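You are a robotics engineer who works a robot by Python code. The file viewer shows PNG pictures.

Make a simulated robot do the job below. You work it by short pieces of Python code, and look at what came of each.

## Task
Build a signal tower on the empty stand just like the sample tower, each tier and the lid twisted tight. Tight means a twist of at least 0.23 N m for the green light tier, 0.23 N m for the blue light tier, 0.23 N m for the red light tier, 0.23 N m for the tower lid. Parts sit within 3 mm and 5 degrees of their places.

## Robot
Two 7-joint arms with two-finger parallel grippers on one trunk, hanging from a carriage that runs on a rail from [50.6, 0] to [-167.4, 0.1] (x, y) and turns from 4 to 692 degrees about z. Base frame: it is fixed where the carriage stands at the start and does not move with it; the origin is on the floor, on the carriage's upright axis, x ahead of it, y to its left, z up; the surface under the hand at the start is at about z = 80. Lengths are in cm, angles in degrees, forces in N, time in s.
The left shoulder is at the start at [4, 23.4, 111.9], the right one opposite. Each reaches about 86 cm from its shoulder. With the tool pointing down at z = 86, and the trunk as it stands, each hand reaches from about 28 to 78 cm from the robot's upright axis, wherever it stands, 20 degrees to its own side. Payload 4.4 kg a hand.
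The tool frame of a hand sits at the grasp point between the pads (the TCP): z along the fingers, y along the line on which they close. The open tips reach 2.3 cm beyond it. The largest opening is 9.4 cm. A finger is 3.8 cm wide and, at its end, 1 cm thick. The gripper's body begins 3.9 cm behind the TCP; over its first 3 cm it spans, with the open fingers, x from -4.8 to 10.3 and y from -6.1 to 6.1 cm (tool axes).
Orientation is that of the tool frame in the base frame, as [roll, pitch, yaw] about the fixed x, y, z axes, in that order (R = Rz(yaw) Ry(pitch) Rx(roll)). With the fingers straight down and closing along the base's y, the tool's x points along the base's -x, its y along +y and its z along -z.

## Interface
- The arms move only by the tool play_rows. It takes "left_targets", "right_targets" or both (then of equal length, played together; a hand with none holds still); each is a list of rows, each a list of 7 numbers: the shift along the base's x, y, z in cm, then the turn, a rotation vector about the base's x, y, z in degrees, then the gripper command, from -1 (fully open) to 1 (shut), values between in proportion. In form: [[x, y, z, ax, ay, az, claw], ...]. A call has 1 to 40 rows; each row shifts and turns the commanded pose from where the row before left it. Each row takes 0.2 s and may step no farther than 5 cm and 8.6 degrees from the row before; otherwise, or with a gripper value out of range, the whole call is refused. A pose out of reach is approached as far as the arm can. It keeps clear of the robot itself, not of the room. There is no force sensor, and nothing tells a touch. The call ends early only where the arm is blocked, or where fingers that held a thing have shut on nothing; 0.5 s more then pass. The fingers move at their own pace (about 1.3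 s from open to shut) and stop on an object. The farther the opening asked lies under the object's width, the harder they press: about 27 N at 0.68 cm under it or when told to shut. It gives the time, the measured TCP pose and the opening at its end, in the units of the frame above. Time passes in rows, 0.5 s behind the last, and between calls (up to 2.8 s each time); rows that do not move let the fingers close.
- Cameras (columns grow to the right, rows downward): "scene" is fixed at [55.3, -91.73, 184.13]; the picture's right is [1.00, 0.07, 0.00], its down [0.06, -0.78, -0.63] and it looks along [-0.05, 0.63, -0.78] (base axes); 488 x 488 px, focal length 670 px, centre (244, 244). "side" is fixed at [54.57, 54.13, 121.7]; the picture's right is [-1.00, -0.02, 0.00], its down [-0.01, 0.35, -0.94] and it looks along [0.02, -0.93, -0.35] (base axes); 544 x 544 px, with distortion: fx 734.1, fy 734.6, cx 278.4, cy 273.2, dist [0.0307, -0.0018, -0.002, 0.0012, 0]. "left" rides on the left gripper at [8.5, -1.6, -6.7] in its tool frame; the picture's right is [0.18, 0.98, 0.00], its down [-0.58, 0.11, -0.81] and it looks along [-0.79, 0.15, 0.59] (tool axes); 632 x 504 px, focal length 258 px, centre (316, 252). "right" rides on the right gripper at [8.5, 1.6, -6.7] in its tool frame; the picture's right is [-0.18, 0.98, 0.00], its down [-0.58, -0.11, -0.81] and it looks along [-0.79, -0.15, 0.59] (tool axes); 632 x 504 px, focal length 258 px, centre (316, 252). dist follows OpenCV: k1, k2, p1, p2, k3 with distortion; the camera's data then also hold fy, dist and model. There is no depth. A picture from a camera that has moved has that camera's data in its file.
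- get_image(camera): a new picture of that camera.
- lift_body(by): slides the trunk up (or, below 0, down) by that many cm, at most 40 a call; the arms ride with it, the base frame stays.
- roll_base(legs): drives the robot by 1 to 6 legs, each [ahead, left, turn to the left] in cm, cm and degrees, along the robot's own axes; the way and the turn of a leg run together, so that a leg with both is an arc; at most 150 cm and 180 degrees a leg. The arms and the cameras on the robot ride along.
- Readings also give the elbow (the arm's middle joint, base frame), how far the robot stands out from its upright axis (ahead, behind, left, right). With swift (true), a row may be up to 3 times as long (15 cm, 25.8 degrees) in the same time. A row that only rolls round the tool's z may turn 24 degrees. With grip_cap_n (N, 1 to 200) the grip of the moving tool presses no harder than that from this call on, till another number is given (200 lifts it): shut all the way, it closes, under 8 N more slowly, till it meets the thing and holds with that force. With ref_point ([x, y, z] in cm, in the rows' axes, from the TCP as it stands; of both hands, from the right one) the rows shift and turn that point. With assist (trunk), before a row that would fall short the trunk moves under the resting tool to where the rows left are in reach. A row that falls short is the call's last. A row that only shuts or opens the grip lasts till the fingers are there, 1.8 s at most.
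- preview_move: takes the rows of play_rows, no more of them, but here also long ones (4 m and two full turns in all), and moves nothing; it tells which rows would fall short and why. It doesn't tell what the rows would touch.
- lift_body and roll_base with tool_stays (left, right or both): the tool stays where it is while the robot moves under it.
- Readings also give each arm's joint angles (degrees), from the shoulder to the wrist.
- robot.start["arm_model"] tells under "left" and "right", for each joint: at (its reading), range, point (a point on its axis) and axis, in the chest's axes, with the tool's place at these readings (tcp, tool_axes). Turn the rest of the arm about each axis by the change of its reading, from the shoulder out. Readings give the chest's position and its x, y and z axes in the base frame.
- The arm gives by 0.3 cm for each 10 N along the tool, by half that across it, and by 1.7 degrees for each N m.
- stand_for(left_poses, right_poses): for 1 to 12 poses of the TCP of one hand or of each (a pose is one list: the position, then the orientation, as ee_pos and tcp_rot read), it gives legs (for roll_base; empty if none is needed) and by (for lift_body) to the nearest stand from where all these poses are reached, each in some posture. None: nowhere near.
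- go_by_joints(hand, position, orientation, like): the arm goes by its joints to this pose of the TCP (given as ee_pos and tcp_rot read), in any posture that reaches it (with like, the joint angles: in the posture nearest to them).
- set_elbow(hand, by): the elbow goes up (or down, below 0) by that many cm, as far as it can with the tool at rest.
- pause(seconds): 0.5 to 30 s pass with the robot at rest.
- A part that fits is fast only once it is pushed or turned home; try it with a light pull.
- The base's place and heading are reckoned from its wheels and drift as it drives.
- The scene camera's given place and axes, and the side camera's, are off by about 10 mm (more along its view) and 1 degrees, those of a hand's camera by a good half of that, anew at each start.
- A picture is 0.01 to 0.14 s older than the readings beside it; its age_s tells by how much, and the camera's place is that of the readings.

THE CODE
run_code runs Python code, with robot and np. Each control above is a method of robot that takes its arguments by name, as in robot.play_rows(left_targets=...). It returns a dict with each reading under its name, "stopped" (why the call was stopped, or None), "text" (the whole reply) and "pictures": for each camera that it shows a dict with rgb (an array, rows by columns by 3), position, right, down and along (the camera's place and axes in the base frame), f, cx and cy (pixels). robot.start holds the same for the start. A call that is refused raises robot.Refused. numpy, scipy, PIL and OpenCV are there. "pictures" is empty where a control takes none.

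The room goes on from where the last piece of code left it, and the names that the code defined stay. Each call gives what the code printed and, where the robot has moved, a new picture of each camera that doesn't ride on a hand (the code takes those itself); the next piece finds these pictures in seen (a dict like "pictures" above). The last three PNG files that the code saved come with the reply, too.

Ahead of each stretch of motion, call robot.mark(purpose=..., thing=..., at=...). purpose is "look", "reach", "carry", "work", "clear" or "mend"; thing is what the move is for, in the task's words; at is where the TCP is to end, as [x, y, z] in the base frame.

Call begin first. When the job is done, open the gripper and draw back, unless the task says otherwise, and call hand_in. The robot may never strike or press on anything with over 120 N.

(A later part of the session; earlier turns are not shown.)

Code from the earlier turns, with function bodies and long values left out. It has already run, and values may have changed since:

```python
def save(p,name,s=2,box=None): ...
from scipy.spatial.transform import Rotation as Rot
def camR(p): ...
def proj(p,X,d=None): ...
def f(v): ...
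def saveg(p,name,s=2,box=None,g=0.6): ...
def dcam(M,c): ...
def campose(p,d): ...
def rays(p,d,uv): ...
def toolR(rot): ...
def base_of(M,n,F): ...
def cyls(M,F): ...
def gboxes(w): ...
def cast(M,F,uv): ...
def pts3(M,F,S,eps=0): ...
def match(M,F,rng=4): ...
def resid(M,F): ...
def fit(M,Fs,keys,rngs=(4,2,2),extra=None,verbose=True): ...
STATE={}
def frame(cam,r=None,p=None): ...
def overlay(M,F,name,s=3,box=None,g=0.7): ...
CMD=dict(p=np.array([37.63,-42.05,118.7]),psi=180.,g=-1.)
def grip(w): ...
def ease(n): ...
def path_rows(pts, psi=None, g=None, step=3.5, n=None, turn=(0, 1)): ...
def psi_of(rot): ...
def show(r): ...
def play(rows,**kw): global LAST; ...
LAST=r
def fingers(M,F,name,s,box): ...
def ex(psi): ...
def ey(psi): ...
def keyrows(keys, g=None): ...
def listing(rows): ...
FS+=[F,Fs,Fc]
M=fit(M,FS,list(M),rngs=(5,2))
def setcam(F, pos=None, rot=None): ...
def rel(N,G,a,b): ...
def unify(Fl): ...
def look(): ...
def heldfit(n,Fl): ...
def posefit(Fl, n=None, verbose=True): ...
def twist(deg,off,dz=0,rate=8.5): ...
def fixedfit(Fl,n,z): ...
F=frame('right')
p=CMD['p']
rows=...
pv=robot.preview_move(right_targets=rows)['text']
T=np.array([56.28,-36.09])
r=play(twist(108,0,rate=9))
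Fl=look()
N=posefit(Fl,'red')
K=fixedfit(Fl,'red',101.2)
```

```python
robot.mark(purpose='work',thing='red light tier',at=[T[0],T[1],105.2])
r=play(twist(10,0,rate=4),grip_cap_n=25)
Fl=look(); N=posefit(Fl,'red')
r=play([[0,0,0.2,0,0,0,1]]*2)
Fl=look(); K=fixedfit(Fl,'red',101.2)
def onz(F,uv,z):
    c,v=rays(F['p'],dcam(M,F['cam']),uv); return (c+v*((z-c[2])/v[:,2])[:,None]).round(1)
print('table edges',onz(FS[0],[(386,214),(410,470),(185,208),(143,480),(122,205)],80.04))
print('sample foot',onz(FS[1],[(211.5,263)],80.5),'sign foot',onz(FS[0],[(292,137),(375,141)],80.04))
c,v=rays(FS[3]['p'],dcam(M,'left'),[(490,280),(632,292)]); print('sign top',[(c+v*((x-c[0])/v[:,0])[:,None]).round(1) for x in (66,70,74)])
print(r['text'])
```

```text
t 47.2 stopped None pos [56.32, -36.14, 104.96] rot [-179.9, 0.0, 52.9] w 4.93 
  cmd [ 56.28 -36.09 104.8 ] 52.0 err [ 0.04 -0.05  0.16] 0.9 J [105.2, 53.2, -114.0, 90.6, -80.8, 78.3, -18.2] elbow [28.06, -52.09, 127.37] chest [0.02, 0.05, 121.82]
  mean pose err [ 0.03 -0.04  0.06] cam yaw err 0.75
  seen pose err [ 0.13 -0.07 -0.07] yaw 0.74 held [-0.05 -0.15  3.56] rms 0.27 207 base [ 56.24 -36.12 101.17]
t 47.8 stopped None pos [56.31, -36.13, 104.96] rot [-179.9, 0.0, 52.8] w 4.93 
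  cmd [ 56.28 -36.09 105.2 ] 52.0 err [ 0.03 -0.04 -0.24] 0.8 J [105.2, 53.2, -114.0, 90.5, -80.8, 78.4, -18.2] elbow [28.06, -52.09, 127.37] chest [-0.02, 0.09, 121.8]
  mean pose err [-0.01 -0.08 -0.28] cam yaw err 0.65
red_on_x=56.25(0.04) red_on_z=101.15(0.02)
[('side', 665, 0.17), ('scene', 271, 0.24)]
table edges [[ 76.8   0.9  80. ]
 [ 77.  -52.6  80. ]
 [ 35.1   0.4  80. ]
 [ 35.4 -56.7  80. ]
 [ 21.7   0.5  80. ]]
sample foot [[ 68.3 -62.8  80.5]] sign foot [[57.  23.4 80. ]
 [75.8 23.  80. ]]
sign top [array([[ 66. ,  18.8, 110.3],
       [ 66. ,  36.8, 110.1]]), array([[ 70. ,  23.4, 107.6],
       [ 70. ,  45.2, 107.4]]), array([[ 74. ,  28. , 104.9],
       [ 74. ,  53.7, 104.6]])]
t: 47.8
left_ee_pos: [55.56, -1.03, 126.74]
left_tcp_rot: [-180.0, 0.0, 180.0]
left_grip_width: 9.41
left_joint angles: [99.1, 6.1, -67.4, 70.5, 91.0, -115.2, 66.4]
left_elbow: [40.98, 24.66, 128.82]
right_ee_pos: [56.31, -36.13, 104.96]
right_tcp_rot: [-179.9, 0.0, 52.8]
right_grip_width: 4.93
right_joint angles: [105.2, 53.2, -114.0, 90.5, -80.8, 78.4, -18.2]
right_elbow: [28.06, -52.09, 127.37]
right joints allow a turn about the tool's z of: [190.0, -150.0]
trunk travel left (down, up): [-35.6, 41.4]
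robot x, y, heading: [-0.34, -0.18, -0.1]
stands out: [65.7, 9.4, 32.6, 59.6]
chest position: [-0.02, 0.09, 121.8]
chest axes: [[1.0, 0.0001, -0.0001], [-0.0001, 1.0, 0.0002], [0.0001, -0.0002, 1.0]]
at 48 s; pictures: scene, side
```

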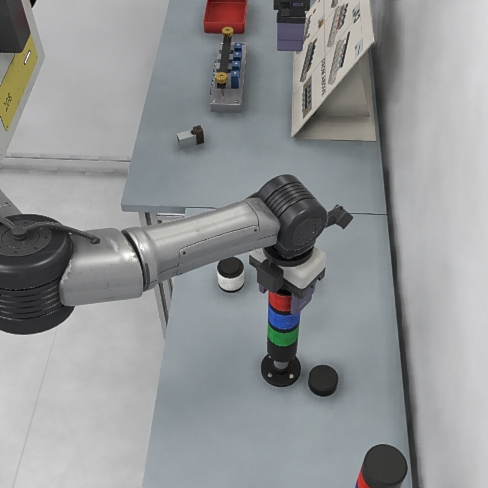

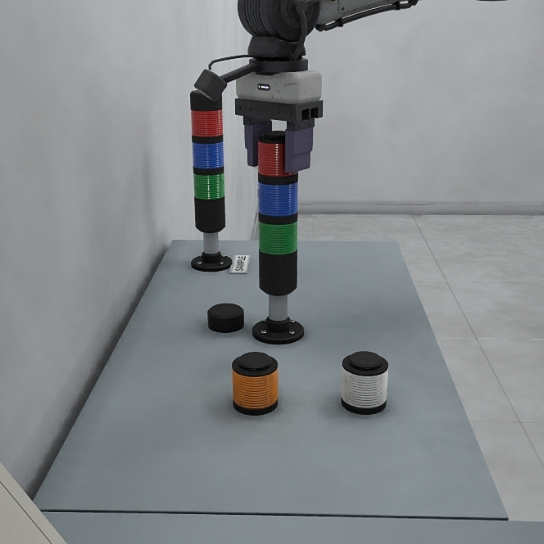

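```python
STATE['red']='on'; M.update(red_on_x=M['stand_x'],red_on_y=M['stand_y'],red_on_z=101.15)
def Rof(psi,th):
    t=np.radians(th); ez=np.array([0,0,1.]); x=np.cos(t)*ex(psi)+np.sin(t)*ez; z=np.sin(t)*ex(psi)-np.cos(t)*ez
    return np.c_[x,np.cross(z,x),z]
CMD['th']=0.
def gpts(w):
    Q=[]
    for lo,hi in gboxes(w)[:4]+[((-2.9,-5.2,-11),(2.9,5.2,-3.8)),((-4.9,-1.9,-10),(0,1.9,-4)),((7,-.2,-10.5),(11.3,3.6,-5.3)),((2,-1,-12),(10,2.5,-8)),((-5,-5,-21),(5,5,-11))]:
        Q.append(np.stack(np.meshgrid(*[np.linspace(a,b,7) for a,b in zip(lo,hi)]),-1).reshape(-1,3))
    return np.concatenate(Q)
def towerdist(Q):
    rr=np.hypot(Q[:,0]-M['stand_x'],Q[:,1]-M['stand_y']); d=1e9
    for R_,a,b in((2.5,85.5,106.8),(1.6,80,86),(3.5,80,80.9)):
        d=min(d,np.hypot(np.maximum(rr-R_,0),np.maximum(np.maximum(a-Q[:,2],Q[:,2]-b),0)).min())
    return d
def plan(keys,g=None,w=7.5,lid=False):
    from scipy.interpolate import PchipInterpolator
    K=np.array([[0,*CMD['p'],CMD['psi'],CMD['th']]]+[list(k) for k in keys],float); n=int(K[-1,0]); I=np.arange(n+1)
    Q=PchipInterpolator(K[:,0],K[:,1:4])(I); a=np.interp(I,K[:,0],K[:,4]); t=np.interp(I,K[:,0],K[:,5]); g=CMD['g'] if g is None else g
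    Rs=[Rof(x,y) for x,y in zip(a,t)]; rows=[]
    for i in range(n):
        rv=Rot.from_matrix(Rs[i+1]@Rs[i].T).as_rotvec(degrees=True); rows.append([*map(float,Q[i+1]-Q[i]),*map(float,rv),float(g)])
        if w: print(Q[i+1].round(1),round(a[i+1]),round(t[i+1]),'turn',np.linalg.norm(rv).round(1),'clear',round(towerdist(Q[i+1]+gpts(w)@Rs[i+1].T),1))
    return rows,(Q[-1],a[-1],t[-1])
def run(pl,**kw):
    global LAST
    rows,(p,a,t)=pl; r=robot.play_rows(right_targets=rows,**kw); CMD.update(p=p,psi=a,th=t,g=rows[-1][6]); LAST=r; show(r)
    print('  rot err',Rot.from_matrix(toolR(r['right_tcp_rot'])@Rof(a,t).T).as_rotvec(degrees=True).round(2))
    if r['stopped']: print(r['text'])
    return r
p=CMD['p']
pl=plan([(1,p[0],p[1],107,54,0),(3,p[0]+.4,p[1]-.2,110.3,69,0),(7,61.5,-39,110.6,98,11.5),(10,64.5,-41,109.5,120,20)],g=grip(7.5))
pv=robot.preview_move(right_targets=pl[0])['text']; print(pv); assert 'every row is in reach' in pv
robot.mark(purpose='clear',thing='red light tier',at=[56.7,-36.3,110.3])
r=play([[0,0,0,0,0,0,grip(7.5)]]); assert r['right_grip_width']>6.5
robot.mark(purpose='reach',thing='tower lid',at=[63.6,-38.45,83.15])
r=run(pl); print(r['stands out'])
```

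```text
[ 56.3 -36.1 107. ] 54 0 turn 2.0 clear 1.1
[ 56.4 -36.1 109. ] 62 0 turn 7.5 clear 1.0
[ 56.7 -36.3 110.3] 69 0 turn 7.5 clear 1.3
[ 57.4 -36.7 110.4] 76 3 turn 7.8 clear 1.2
[ 58.7 -37.4 110.5] 84 6 turn 7.8 clear 1.2
[ 60.2 -38.2 110.6] 91 9 turn 7.8 clear 1.3
[ 61.5 -39.  110.6] 98 12 turn 7.8 clear 1.6
[ 62.6 -39.7 110.4] 105 14 turn 7.9 clear 1.8
[ 63.6 -40.3 110. ] 113 17 turn 7.9 clear 2.2
[ 64.5 -41.  109.5] 120 20 turn 7.9 clear 3.3
every row is in reach
t 48.8 stopped None pos [56.28, -36.02, 105.27] rot [-179.9, 0.0, 52.1] w 7.52 
  cmd [ 56.28 -36.09 105.2 ] 52.0 err [0.   0.07 0.07] 0.1 J [105.5, 53.2, -113.8, 90.6, -80.7, 78.8, -17.6] elbow [28.33, -51.69, 127.29] chest [0.03, 0.04, 122.05]
t 51.4 stopped None pos [64.46, -40.97, 109.44] rot [179.9, -20.3, 120.2] w 7.52 
  cmd [ 64.5 -41.  109.5] 120.0 err [-0.04  0.03 -0.06] 0.2 J [96.6, 39.7, -100.9, 44.1, -63.4, 97.8, -115.1] elbow [34.62, -44.82, 124.79] chest [0.01, 0.03, 122.01]
  rot err [0.31 0.07 0.17]
[72.0, 9.4, 32.5, 52.9]
at 51 s; pictures: scene, side
```

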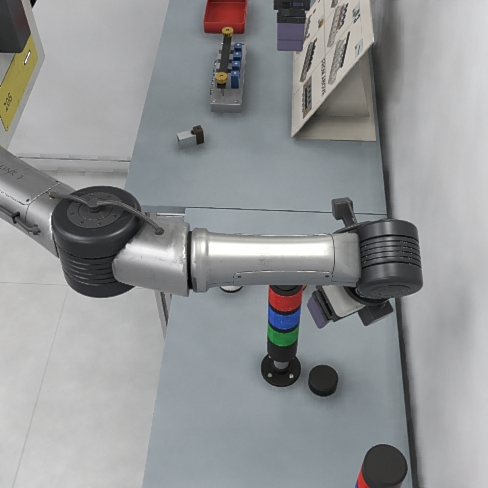

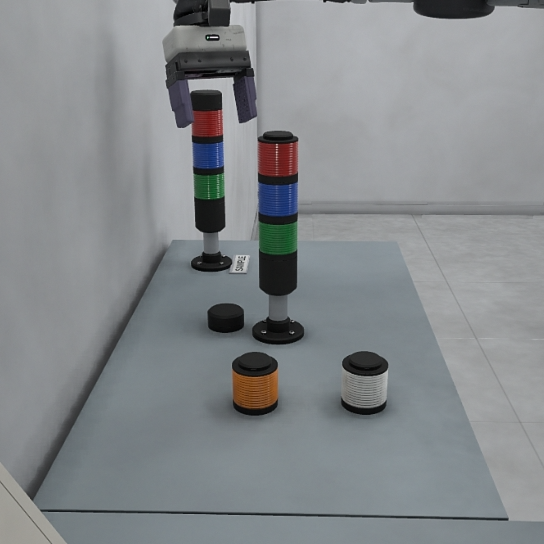

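```python
Fl=look(); N=posefit(Fl)
robot.mark(purpose='reach',thing='tower lid',at=[63.6,-38.45,83.15])
r=robot.roll_base(legs=[[10,0,0]],tool_stays='right'); LAST=r; show(r); print(r['text'])
Fl=look(); N=posefit(Fl)
overlay(N,Fl[0],'a.png',2)
```

```text
mean pose err [ 0.   -0.01 -0.06] cam yaw err -0.03
  seen pose err [-0.02  0.18 -0.18] yaw -0.05 held [] rms 0.22 206 base 
t 54.1 stopped None pos [64.61, -40.93, 109.46] rot [-179.9, -20.2, 120.0] w 7.52 
  cmd [ 64.5 -41.  109.5] 120.0 err [ 0.11  0.07 -0.04] 0.0 J [101.2, 58.9, -102.6, 79.4, -64.0, 91.7, -100.2] elbow [35.8, -53.94, 125.36] chest [10.03, -0.04, 121.86]
t: 54.1
left_ee_pos: [65.59, -1.26, 126.78]
left_tcp_rot: [-180.0, 0.0, 180.0]
left_grip_width: 9.41
left_joint angles: [99.1, 6.1, -67.3, 70.4, 91.0, -115.2, 66.3]
left_elbow: [50.9, 24.84, 129.26]
right_ee_pos: [64.61, -40.93, 109.46]
right_tcp_rot: [-179.9, -20.2, 120.0]
right_grip_width: 7.52
right_joint angles: [101.2, 58.9, -102.6, 79.4, -64.0, 91.7, -100.2]
right_elbow: [35.8, -53.94, 125.36]
trunk travel left (down, up): [-35.6, 41.4]
robot x, y, heading: [10.51, -0.17, -0.2]
stands out: [62.8, 9.4, 32.5, 61.0]
chest position: [10.03, -0.04, 121.86]
chest axes: [[1.0, -0.0001, -0.0003], [0.0001, 1.0, 0.0], [0.0003, 0.0, 1.0]]
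  mean pose err [ 0.11  0.03 -0.07] cam yaw err -0.01
  seen pose err [ 0.12  0.14 -0.17] yaw -0.08 held [] rms 0.27 201 base
at 54 s; pictures: scene, side, a.png
```

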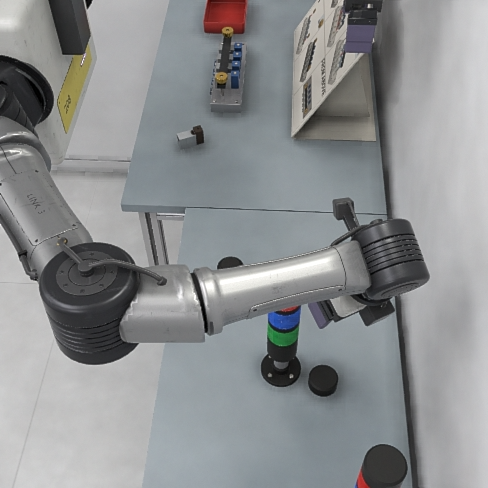

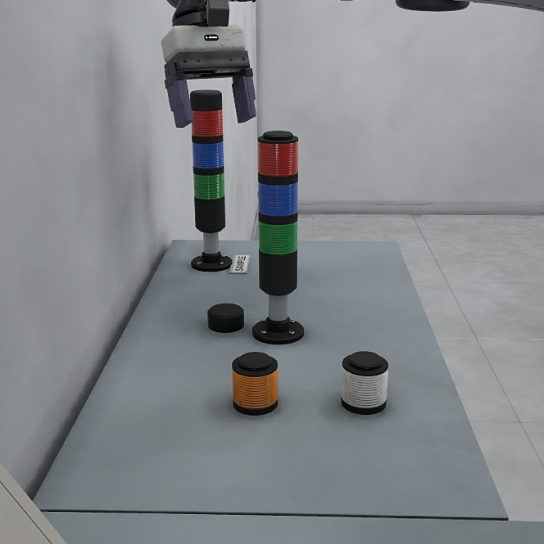

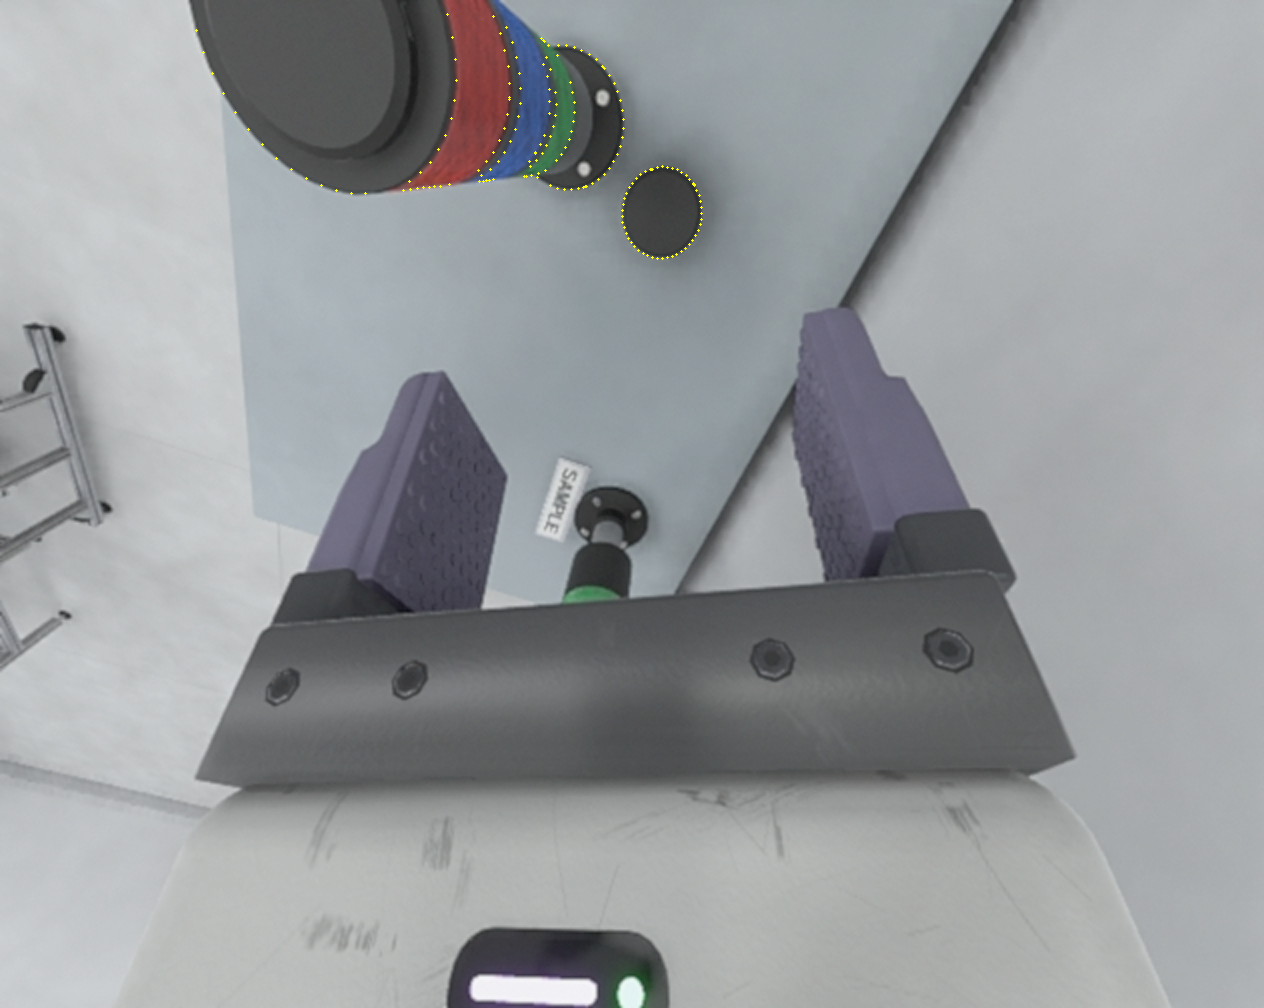

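```python
CMD['p']=CMD['p']+[0.1,0,-0.03]
pl=plan([(1,64.6,-41,107.8,120,20),(5,64.6,-40.9,94,120,20),(8,64.2,-39.6,87.3,120,20)])
pv=robot.preview_move(right_targets=pl[0])['text']; print(pv); assert 'every row is in reach' in pv
r=run(pl)
wr=np.array(r['right_ee_pos'])-16.2*toolR(r['right_tcp_rot'])[:,2]; t=np.linspace(0,1,30)[:,None]
print('forearm axis to tower',towerdist(wr*(1-t)+t*np.array(r['right_elbow'])))
Fl=look(); N=posefit(Fl)
K=fit(M,Fl[:1],['lid_x','lid_y'],rngs=(3,2))
overlay(N,Fl[0],'a.png',2)
```

```text
[ 64.6 -41.  107.8] 120 20 turn 0.0 clear 3.2
[ 64.6 -41.  105. ] 120 20 turn 0.0 clear 3.1
[ 64.6 -41.  101.2] 120 20 turn 0.0 clear 3.1
[ 64.6 -40.9  97.3] 120 20 turn 0.0 clear 2.1
[ 64.6 -40.9  94. ] 120 20 turn 0.0 clear 1.7
[ 64.5 -40.7  91.5] 120 20 turn 0.0 clear 1.6
[ 64.4 -40.2  89.2] 120 20 turn 0.0 clear 1.6
[ 64.2 -39.6  87.3] 120 20 turn 0.0 clear 1.6
every row is in reach
t 56.2 stopped None pos [64.2, -39.59, 87.31] rot [-179.9, -20.2, 120.0] w 7.52 
  cmd [ 64.2 -39.6  87.3] 120.0 err [0.   0.01 0.01] 0.0 J [78.9, 53.3, -105.4, 72.6, -68.0, 69.8, -108.2] elbow [38.44, -51.79, 116.53] chest [10.18, 0.06, 122.02]
  rot err [0.13 0.18 0.03]
forearm axis to tower 8.22974358653868
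  mean pose err [ 0.06 -0.01  0.01] cam yaw err -0.01
  seen pose err [-0.01  0.12 -0.03] yaw -0.07 held [] rms 0.47 97 base 
lid_x=63.47(0.01) lid_y=-38.46(0.01)
[('right', 98, 0.43)]
at 56 s; pictures: scene, side, a.png
```

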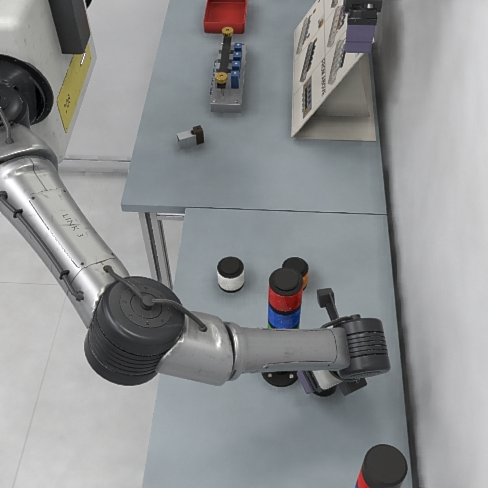

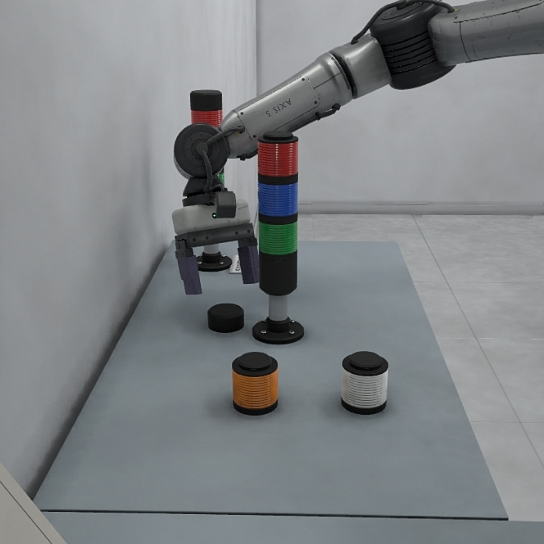

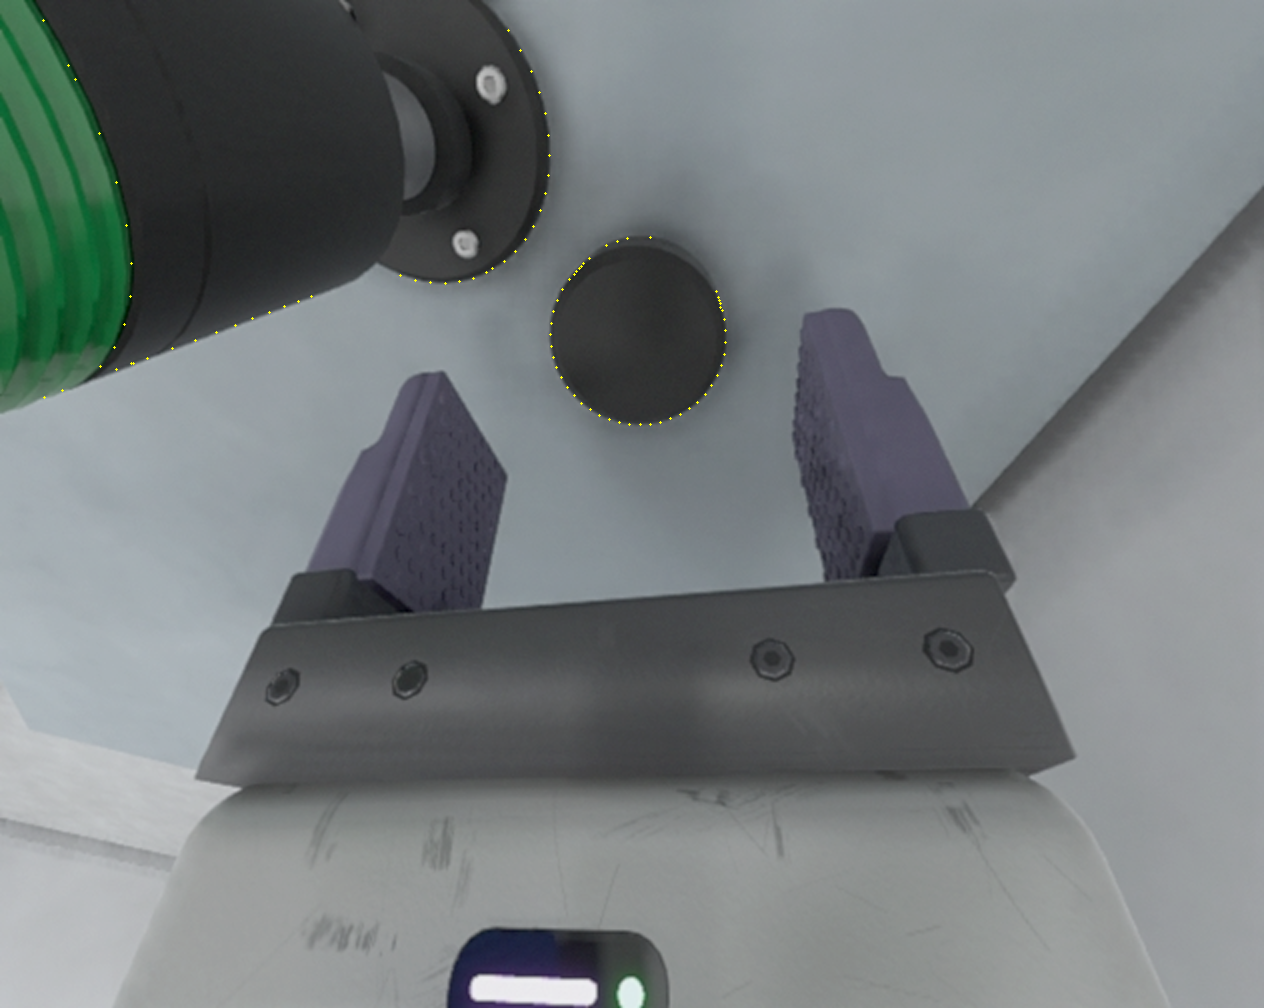

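```python
pl=plan([(1,63.95,-39.1,85.9,120,20),(2,63.7,-38.65,84.6,120,20),(4,63.58,-38.45,83.15,120,20)],g=grip(7),w=7)
r=run(pl)
Fl=look(); N=posefit(Fl); d=base_of(M,'lid',Fl[0])-Fl[0]['pos']; print('lid rel',d@ex(120),d@ey(120),d[2]); LH=d@toolR(Fl[0]['rot'])
overlay(N,Fl[0],'a.png',3,(130,50,530,330))
assert abs(d@ex(120))<.35 and abs(d@ey(120))<.4 and not r['stopped']
r=play([[0,0,0,0,0,0,1]])
Fl=look(); N=posefit(Fl); LG=Fl
overlay(N,Fl[0],'b.png',3,(130,50,530,330));saveg(Fl[1]['p'],'c.png',7,(165,220,305,350))
```

```text
[ 64.  -39.1  85.9] 120 20 turn 0.0 clear 1.5
[ 63.7 -38.6  84.6] 120 20 turn 0.0 clear 1.5
[ 63.6 -38.5  83.7] 120 20 turn 0.0 clear 1.0
[ 63.6 -38.4  83.2] 120 20 turn 0.0 clear 0.5
t 57.4 stopped None pos [63.53, -38.4, 83.23] rot [180.0, -20.2, 120.1] w 7.02 
  cmd [ 63.58 -38.45  83.15] 120.0 err [-0.05  0.05  0.08] 0.1 J [74.4, 51.1, -105.3, 70.9, -68.7, 65.8, -108.7] elbow [38.57, -50.8, 114.64] chest [10.18, 0.06, 122.02]
  rot err [0.17 0.1  0.1 ]
  mean pose err [0.03 0.07 0.03] cam yaw err 0.01
  seen pose err [0.03 0.14 0.02] yaw 0.11 held [] rms 0.45 64 base 
lid rel -0.08117287421695513 -0.186539983146859 -3.127044508810613
t 58.9 stopped None pos [63.51, -38.43, 83.23] rot [180.0, -20.2, 120.1] w 4.89 
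  cmd [ 63.58 -38.45  83.15] 120.0 err [-0.07  0.02  0.08] 0.1 J [74.4, 51.1, -105.3, 70.9, -68.7, 65.8, -108.8] elbow [38.57, -50.8, 114.64] chest [10.18, 0.05, 122.02]
  mean pose err [0.01 0.04 0.03] cam yaw err 0.01
  seen pose err [-0.01  0.13 -0.  ] yaw -0.01 held [] rms 0.34 55 base
at 59 s; pictures: scene, side, a.png, b.png, c.png
```

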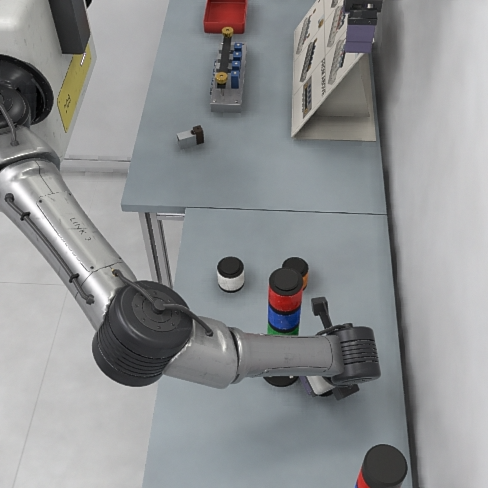

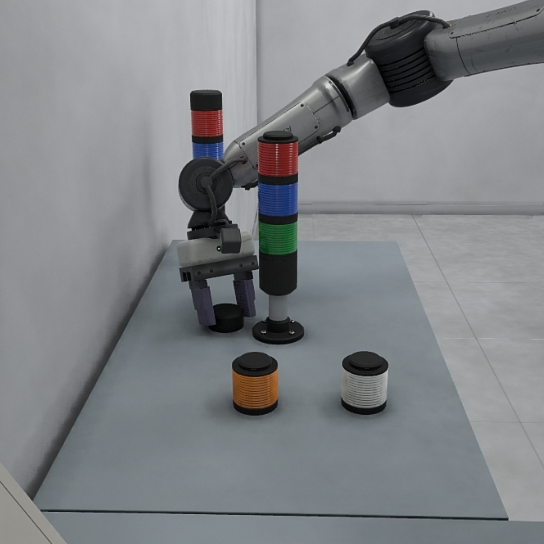

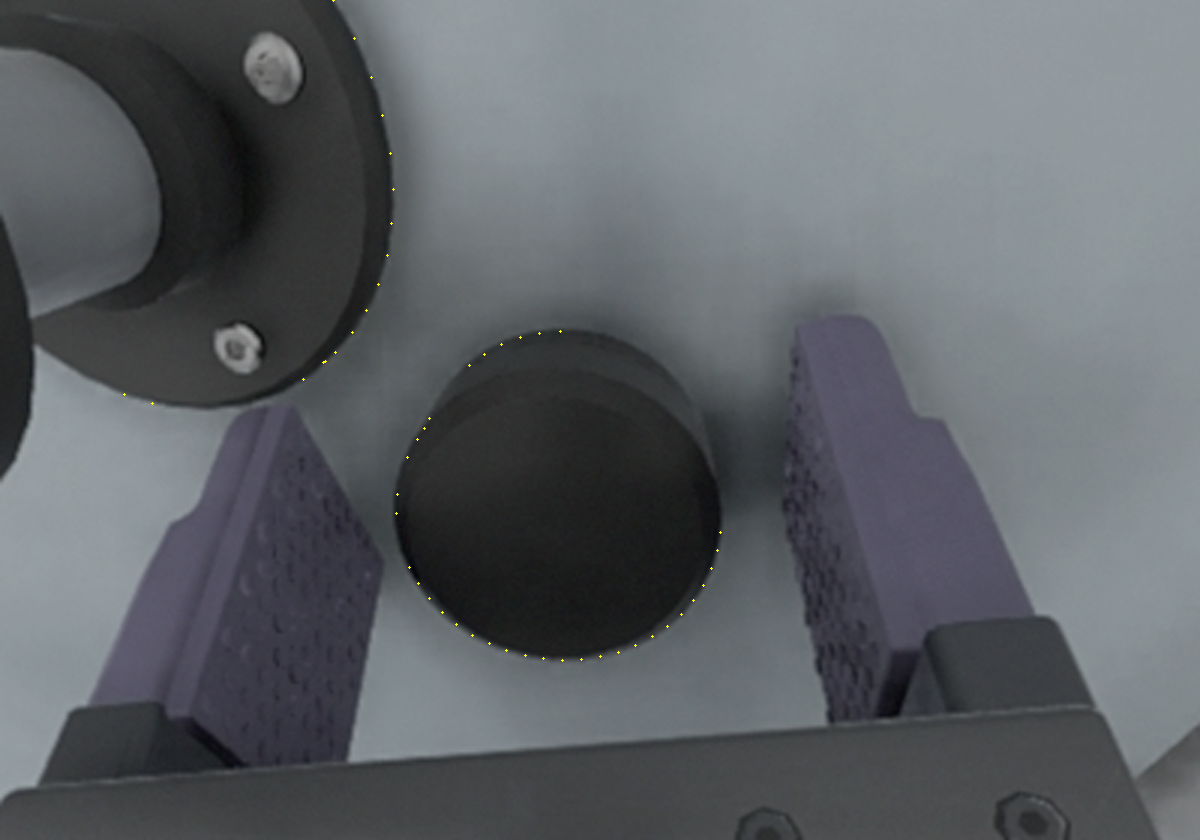

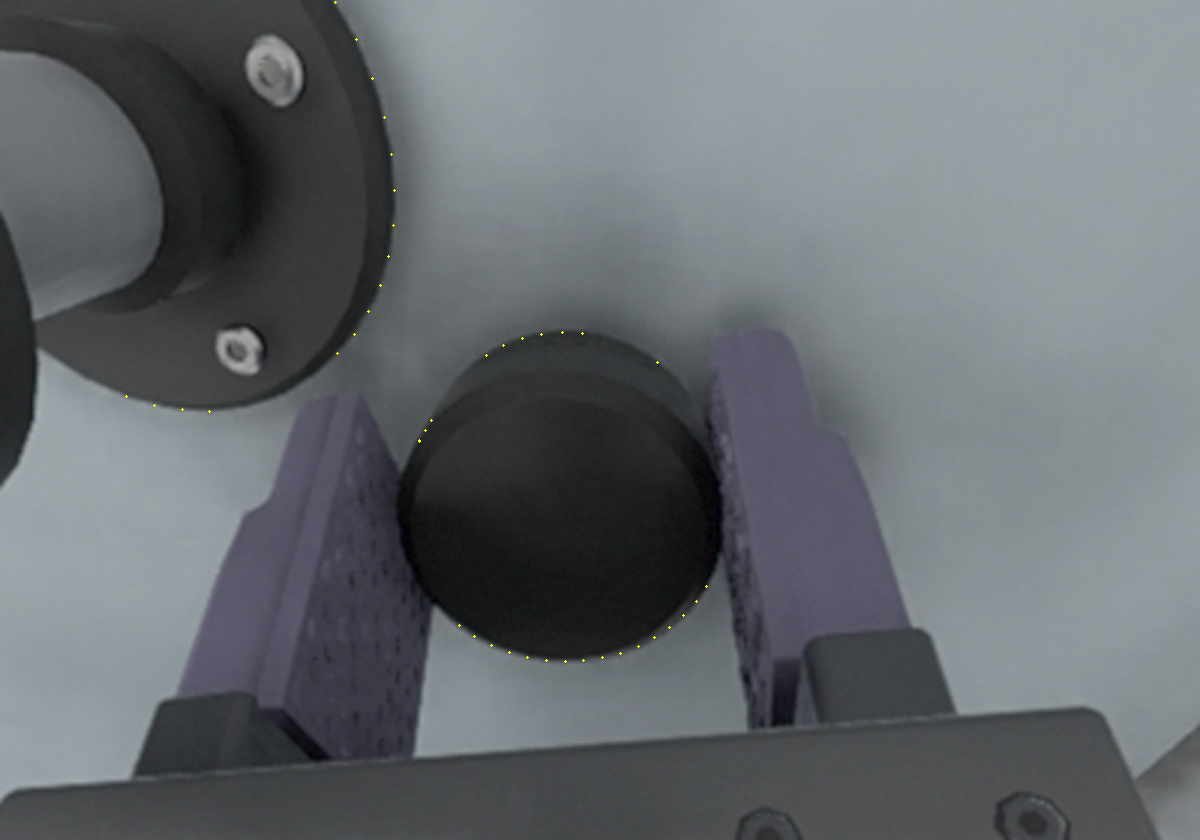

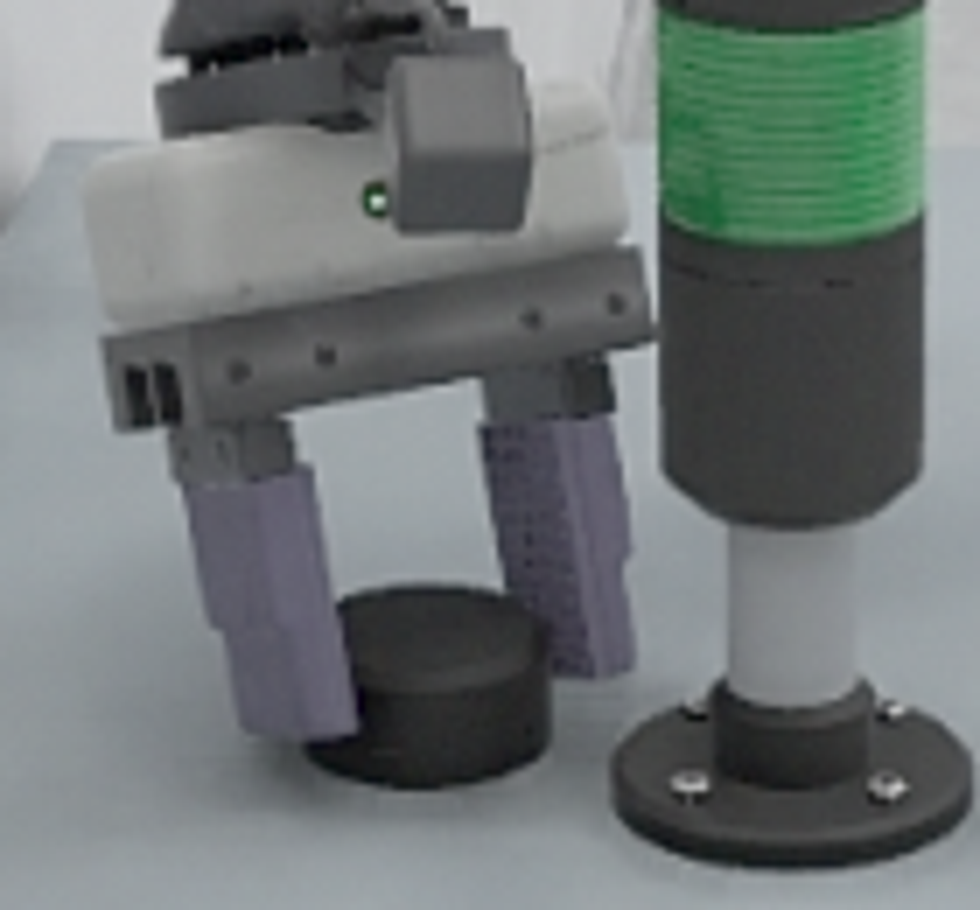

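```python
T=np.array([56.35,-36.1])
pl=plan([(1,63.75,-38.7,84.6,120,20),(3,64.3,-39.6,90.5,120,20),(7,64.2,-39.5,105.5,120,20),(9,63,-38.8,111,120,20),(11,59.5,-37.3,112.2,120,20),(13,56.7,-36.25,111.7,120,20),(14,T[0],T[1],111.0,120,20)],w=5)
pv=robot.preview_move(right_targets=pl[0]+[[0,0,-1.8,0,0,0,1],[0,0,0,0,0,-120,1]])['text']; print(pv); assert 'every row is in reach' in pv
robot.mark(purpose='carry',thing='tower lid',at=[T[0],T[1],109.25])
r=run(pl)
STATE['lid']='held'; M.update(lid_held_x=LH[0],lid_held_y=LH[1],lid_held_z=LH[2]); print(LH)
Fl=look(); N=posefit(Fl); print(base_of(M,'lid',Fl[0])); N=posefit(Fl,'lid')
fixedfit(Fl,'lid',107.8)
overlay(N,Fl[0],'a.png',3,(130,50,530,330));saveg(Fl[1]['p'],'b.png',8,(220,60,340,180))
```

```text
[ 63.8 -38.7  84.6] 120 20 turn 0.0 clear 1.7
[ 64.1 -39.2  87.2] 120 20 turn 0.0 clear 1.5
[ 64.3 -39.6  90.5] 120 20 turn 0.0 clear 1.7
[ 64.3 -39.6  94.1] 120 20 turn 0.0 clear 1.7
[ 64.3 -39.6  98.1] 120 20 turn 0.0 clear 1.9
[ 64.2 -39.5 102. ] 120 20 turn 0.0 clear 1.8
[ 64.2 -39.5 105.5] 120 20 turn 0.0 clear 1.8
[ 63.8 -39.3 108.8] 120 20 turn 0.0 clear 1.4
[ 63.  -38.8 111. ] 120 20 turn 0.0 clear 2.7
[ 61.4 -38.1 111.8] 120 20 turn 0.0 clear 3.0
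[ 59.5 -37.3 112.2] 120 20 turn 0.0 clear 2.7
[ 57.8 -36.7 112. ] 120 20 turn 0.0 clear 2.3
[ 56.7 -36.2 111.7] 120 20 turn 0.0 clear 1.9
[ 56.4 -36.1 111. ] 120 20 turn 0.0 clear 1.2
every row is in reach
t 62.1 stopped None pos [56.55, -36.07, 111.07] rot [180.0, -20.2, 120.1] w 4.89 
  cmd [ 56.35 -36.1  111.  ] 120.0 err [0.2  0.03 0.07] 0.1 J [104.0, 67.8, -100.7, 103.1, -64.3, 89.4, -85.2] elbow [30.38, -56.9, 125.24] chest [10.07, 0.1, 121.86]
  rot err [0.17 0.1  0.1 ]
[-1.13558304 -0.19363358  2.91423245]
  mean pose err [ 0.21 -0.05  0.03] cam yaw err 0.09
  seen pose err [ 0.1   0.09 -0.05] yaw 0.09 held [] rms 0.47 110 base 
[ 56.31937606 -36.17332068 107.82481374]
  seen pose err [ 0.11  0.1  -0.03] yaw 0.08 held [-1.08 -0.15  2.85] rms 0.37 109 base [ 56.35 -36.12 107.92]
lid_on_x=56.32(0.05) lid_on_z=107.85(0.02)
[('side', 723, 0.21), ('scene', 219, 0.23)]
at 62 s; pictures: scene, side, a.png, b.png
```

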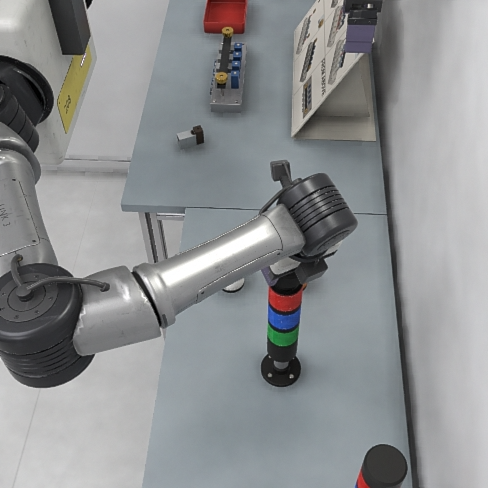

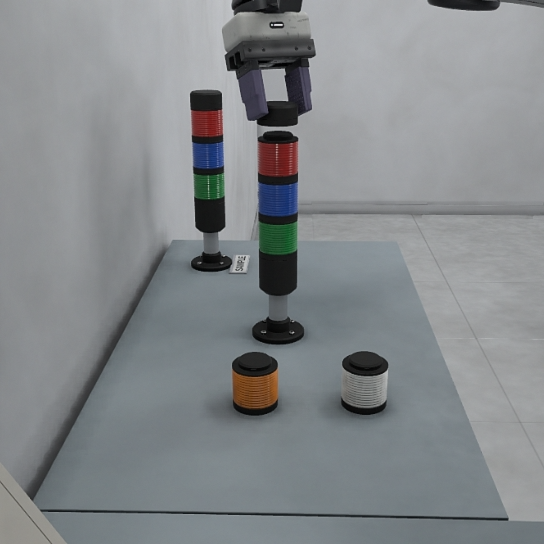

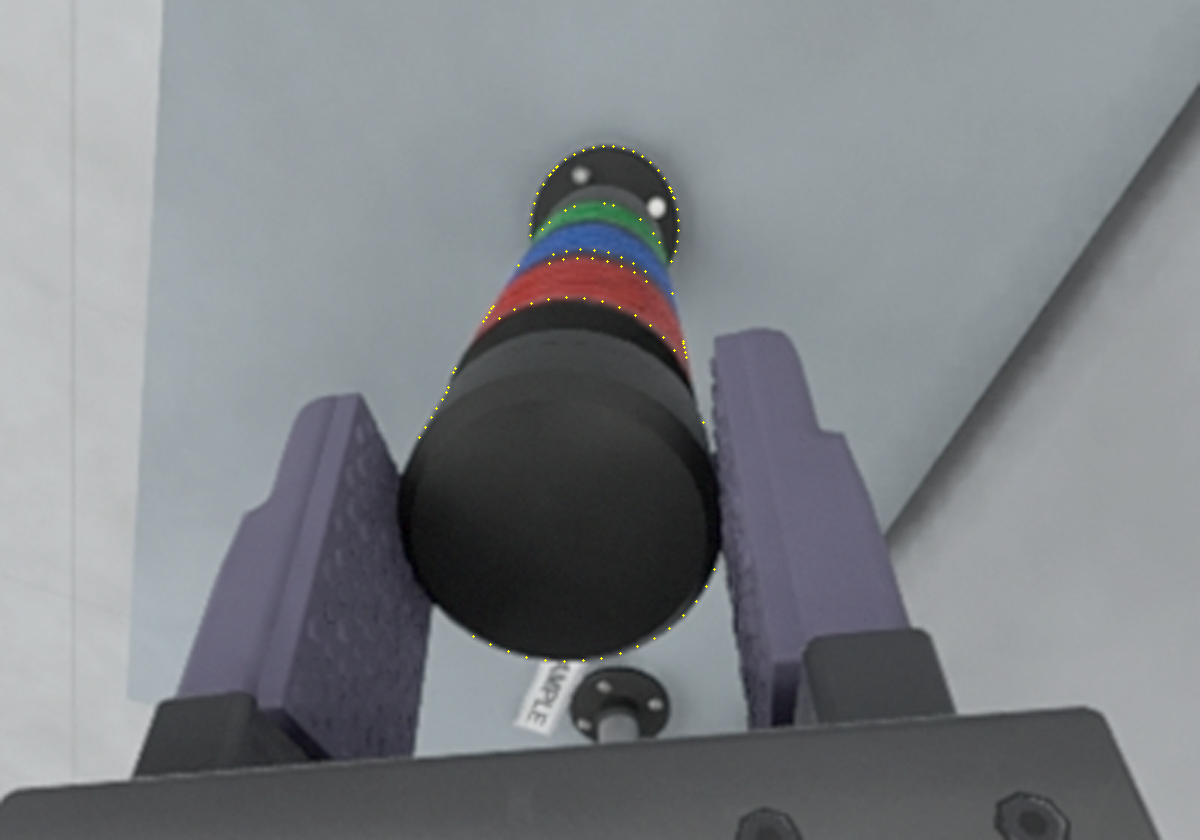

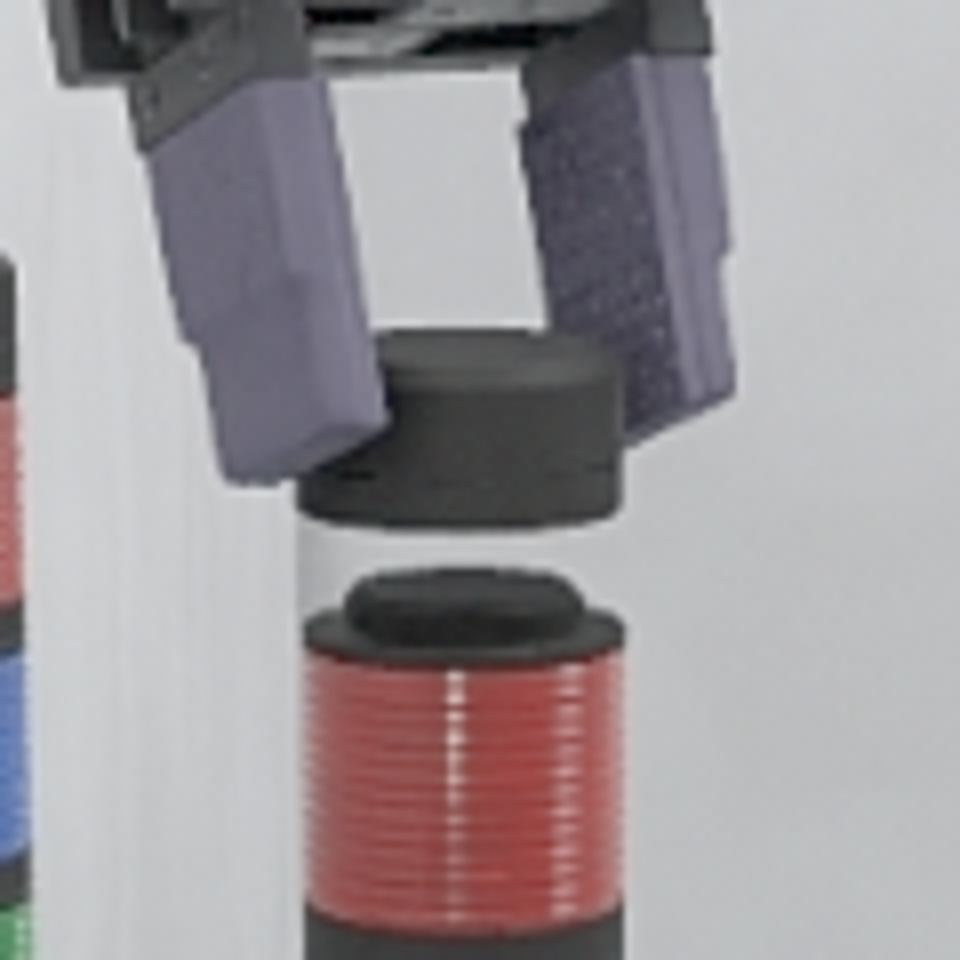

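```python
T=np.array([56.29,-36.09])
robot.mark(purpose='carry',thing='tower lid',at=[T[0],T[1],109.22])
r=run(plan([(1,T[0]+.02,T[1],110.5,120,20),(2,T[0],T[1],110.0,120,20),(5,T[0],T[1],109.22,120,20)],w=0))
Fl=look(); N=posefit(Fl,'lid'); K=fixedfit(Fl,'lid',106.4); saveg(Fl[1]['p'],'c.png',8,(220,60,340,180))
assert K['lid_on_z']<106.52
robot.mark(purpose='work',thing='tower lid',at=[T[0],T[1],109.22])
pl=plan([(2,T[0],T[1],109.22,112,20),(14,T[0],T[1],109.22,28,20),(18,T[0],T[1],109.22,12,20)],w=0)
pv=robot.preview_move(right_targets=pl[0])['text']; print(pv); assert 'every row is in reach' in pv
r=run(pl)
Fl=look(); N=posefit(Fl,'lid'); K=fixedfit(Fl,'lid',106.2)
overlay(N,Fl[0],'a.png',3,(130,50,530,330));saveg(Fl[1]['p'],'b.png',8,(220,60,340,180))
```

```text
t 63.3 stopped None pos [56.43, -36.07, 109.49] rot [179.9, -20.3, 120.1] w 4.89 
  cmd [ 56.29 -36.09 109.22] 120.0 err [0.14 0.02 0.27] 0.1 J [102.3, 68.1, -101.0, 103.5, -65.2, 87.7, -85.7] elbow [30.66, -57.17, 124.95] chest [10.09, 0.07, 121.88]
  rot err [0.31 0.07 0.07]
  mean pose err [0.2  0.   0.29] cam yaw err 0.03
  seen pose err [0.08 0.09 0.16] yaw 0.08 held [-1.07 -0.14  2.84] rms 0.35 123 base [ 56.27 -36.1  106.34]
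lid_on_x=56.26(0.06) lid_on_z=106.31(0.04)
[('side', 667, 0.19), ('scene', 211, 0.24)]
every row is in reach
t 67.4 stopped None pos [56.06, -36.09, 109.4] rot [179.9, -19.9, 12.6] w 4.89 
  cmd [ 56.29 -36.09 109.22] 12.0 err [-0.23  0.    0.18] 0.6 J [107.5, 75.2, -105.2, 122.7, -97.0, 72.7, 36.1] elbow [26.27, -58.82, 125.16] chest [10.15, 0.02, 121.93]
  rot err [-0.11  0.08  0.57]
  mean pose err [-0.22 -0.08  0.14] cam yaw err 0.54
  seen pose err [-0.08 -0.17  0.07] yaw 0.63 held [-0.93 -0.13  2.91] rms 0.3 220 base [ 56.29 -36.12 106.24]
lid_on_x=56.31(0.06) lid_on_z=106.15(0.14)
[('side', 646, 0.2), ('scene', 251, 0.28)]
at 67 s; pictures: scene, side, c.png, a.png, b.png
```

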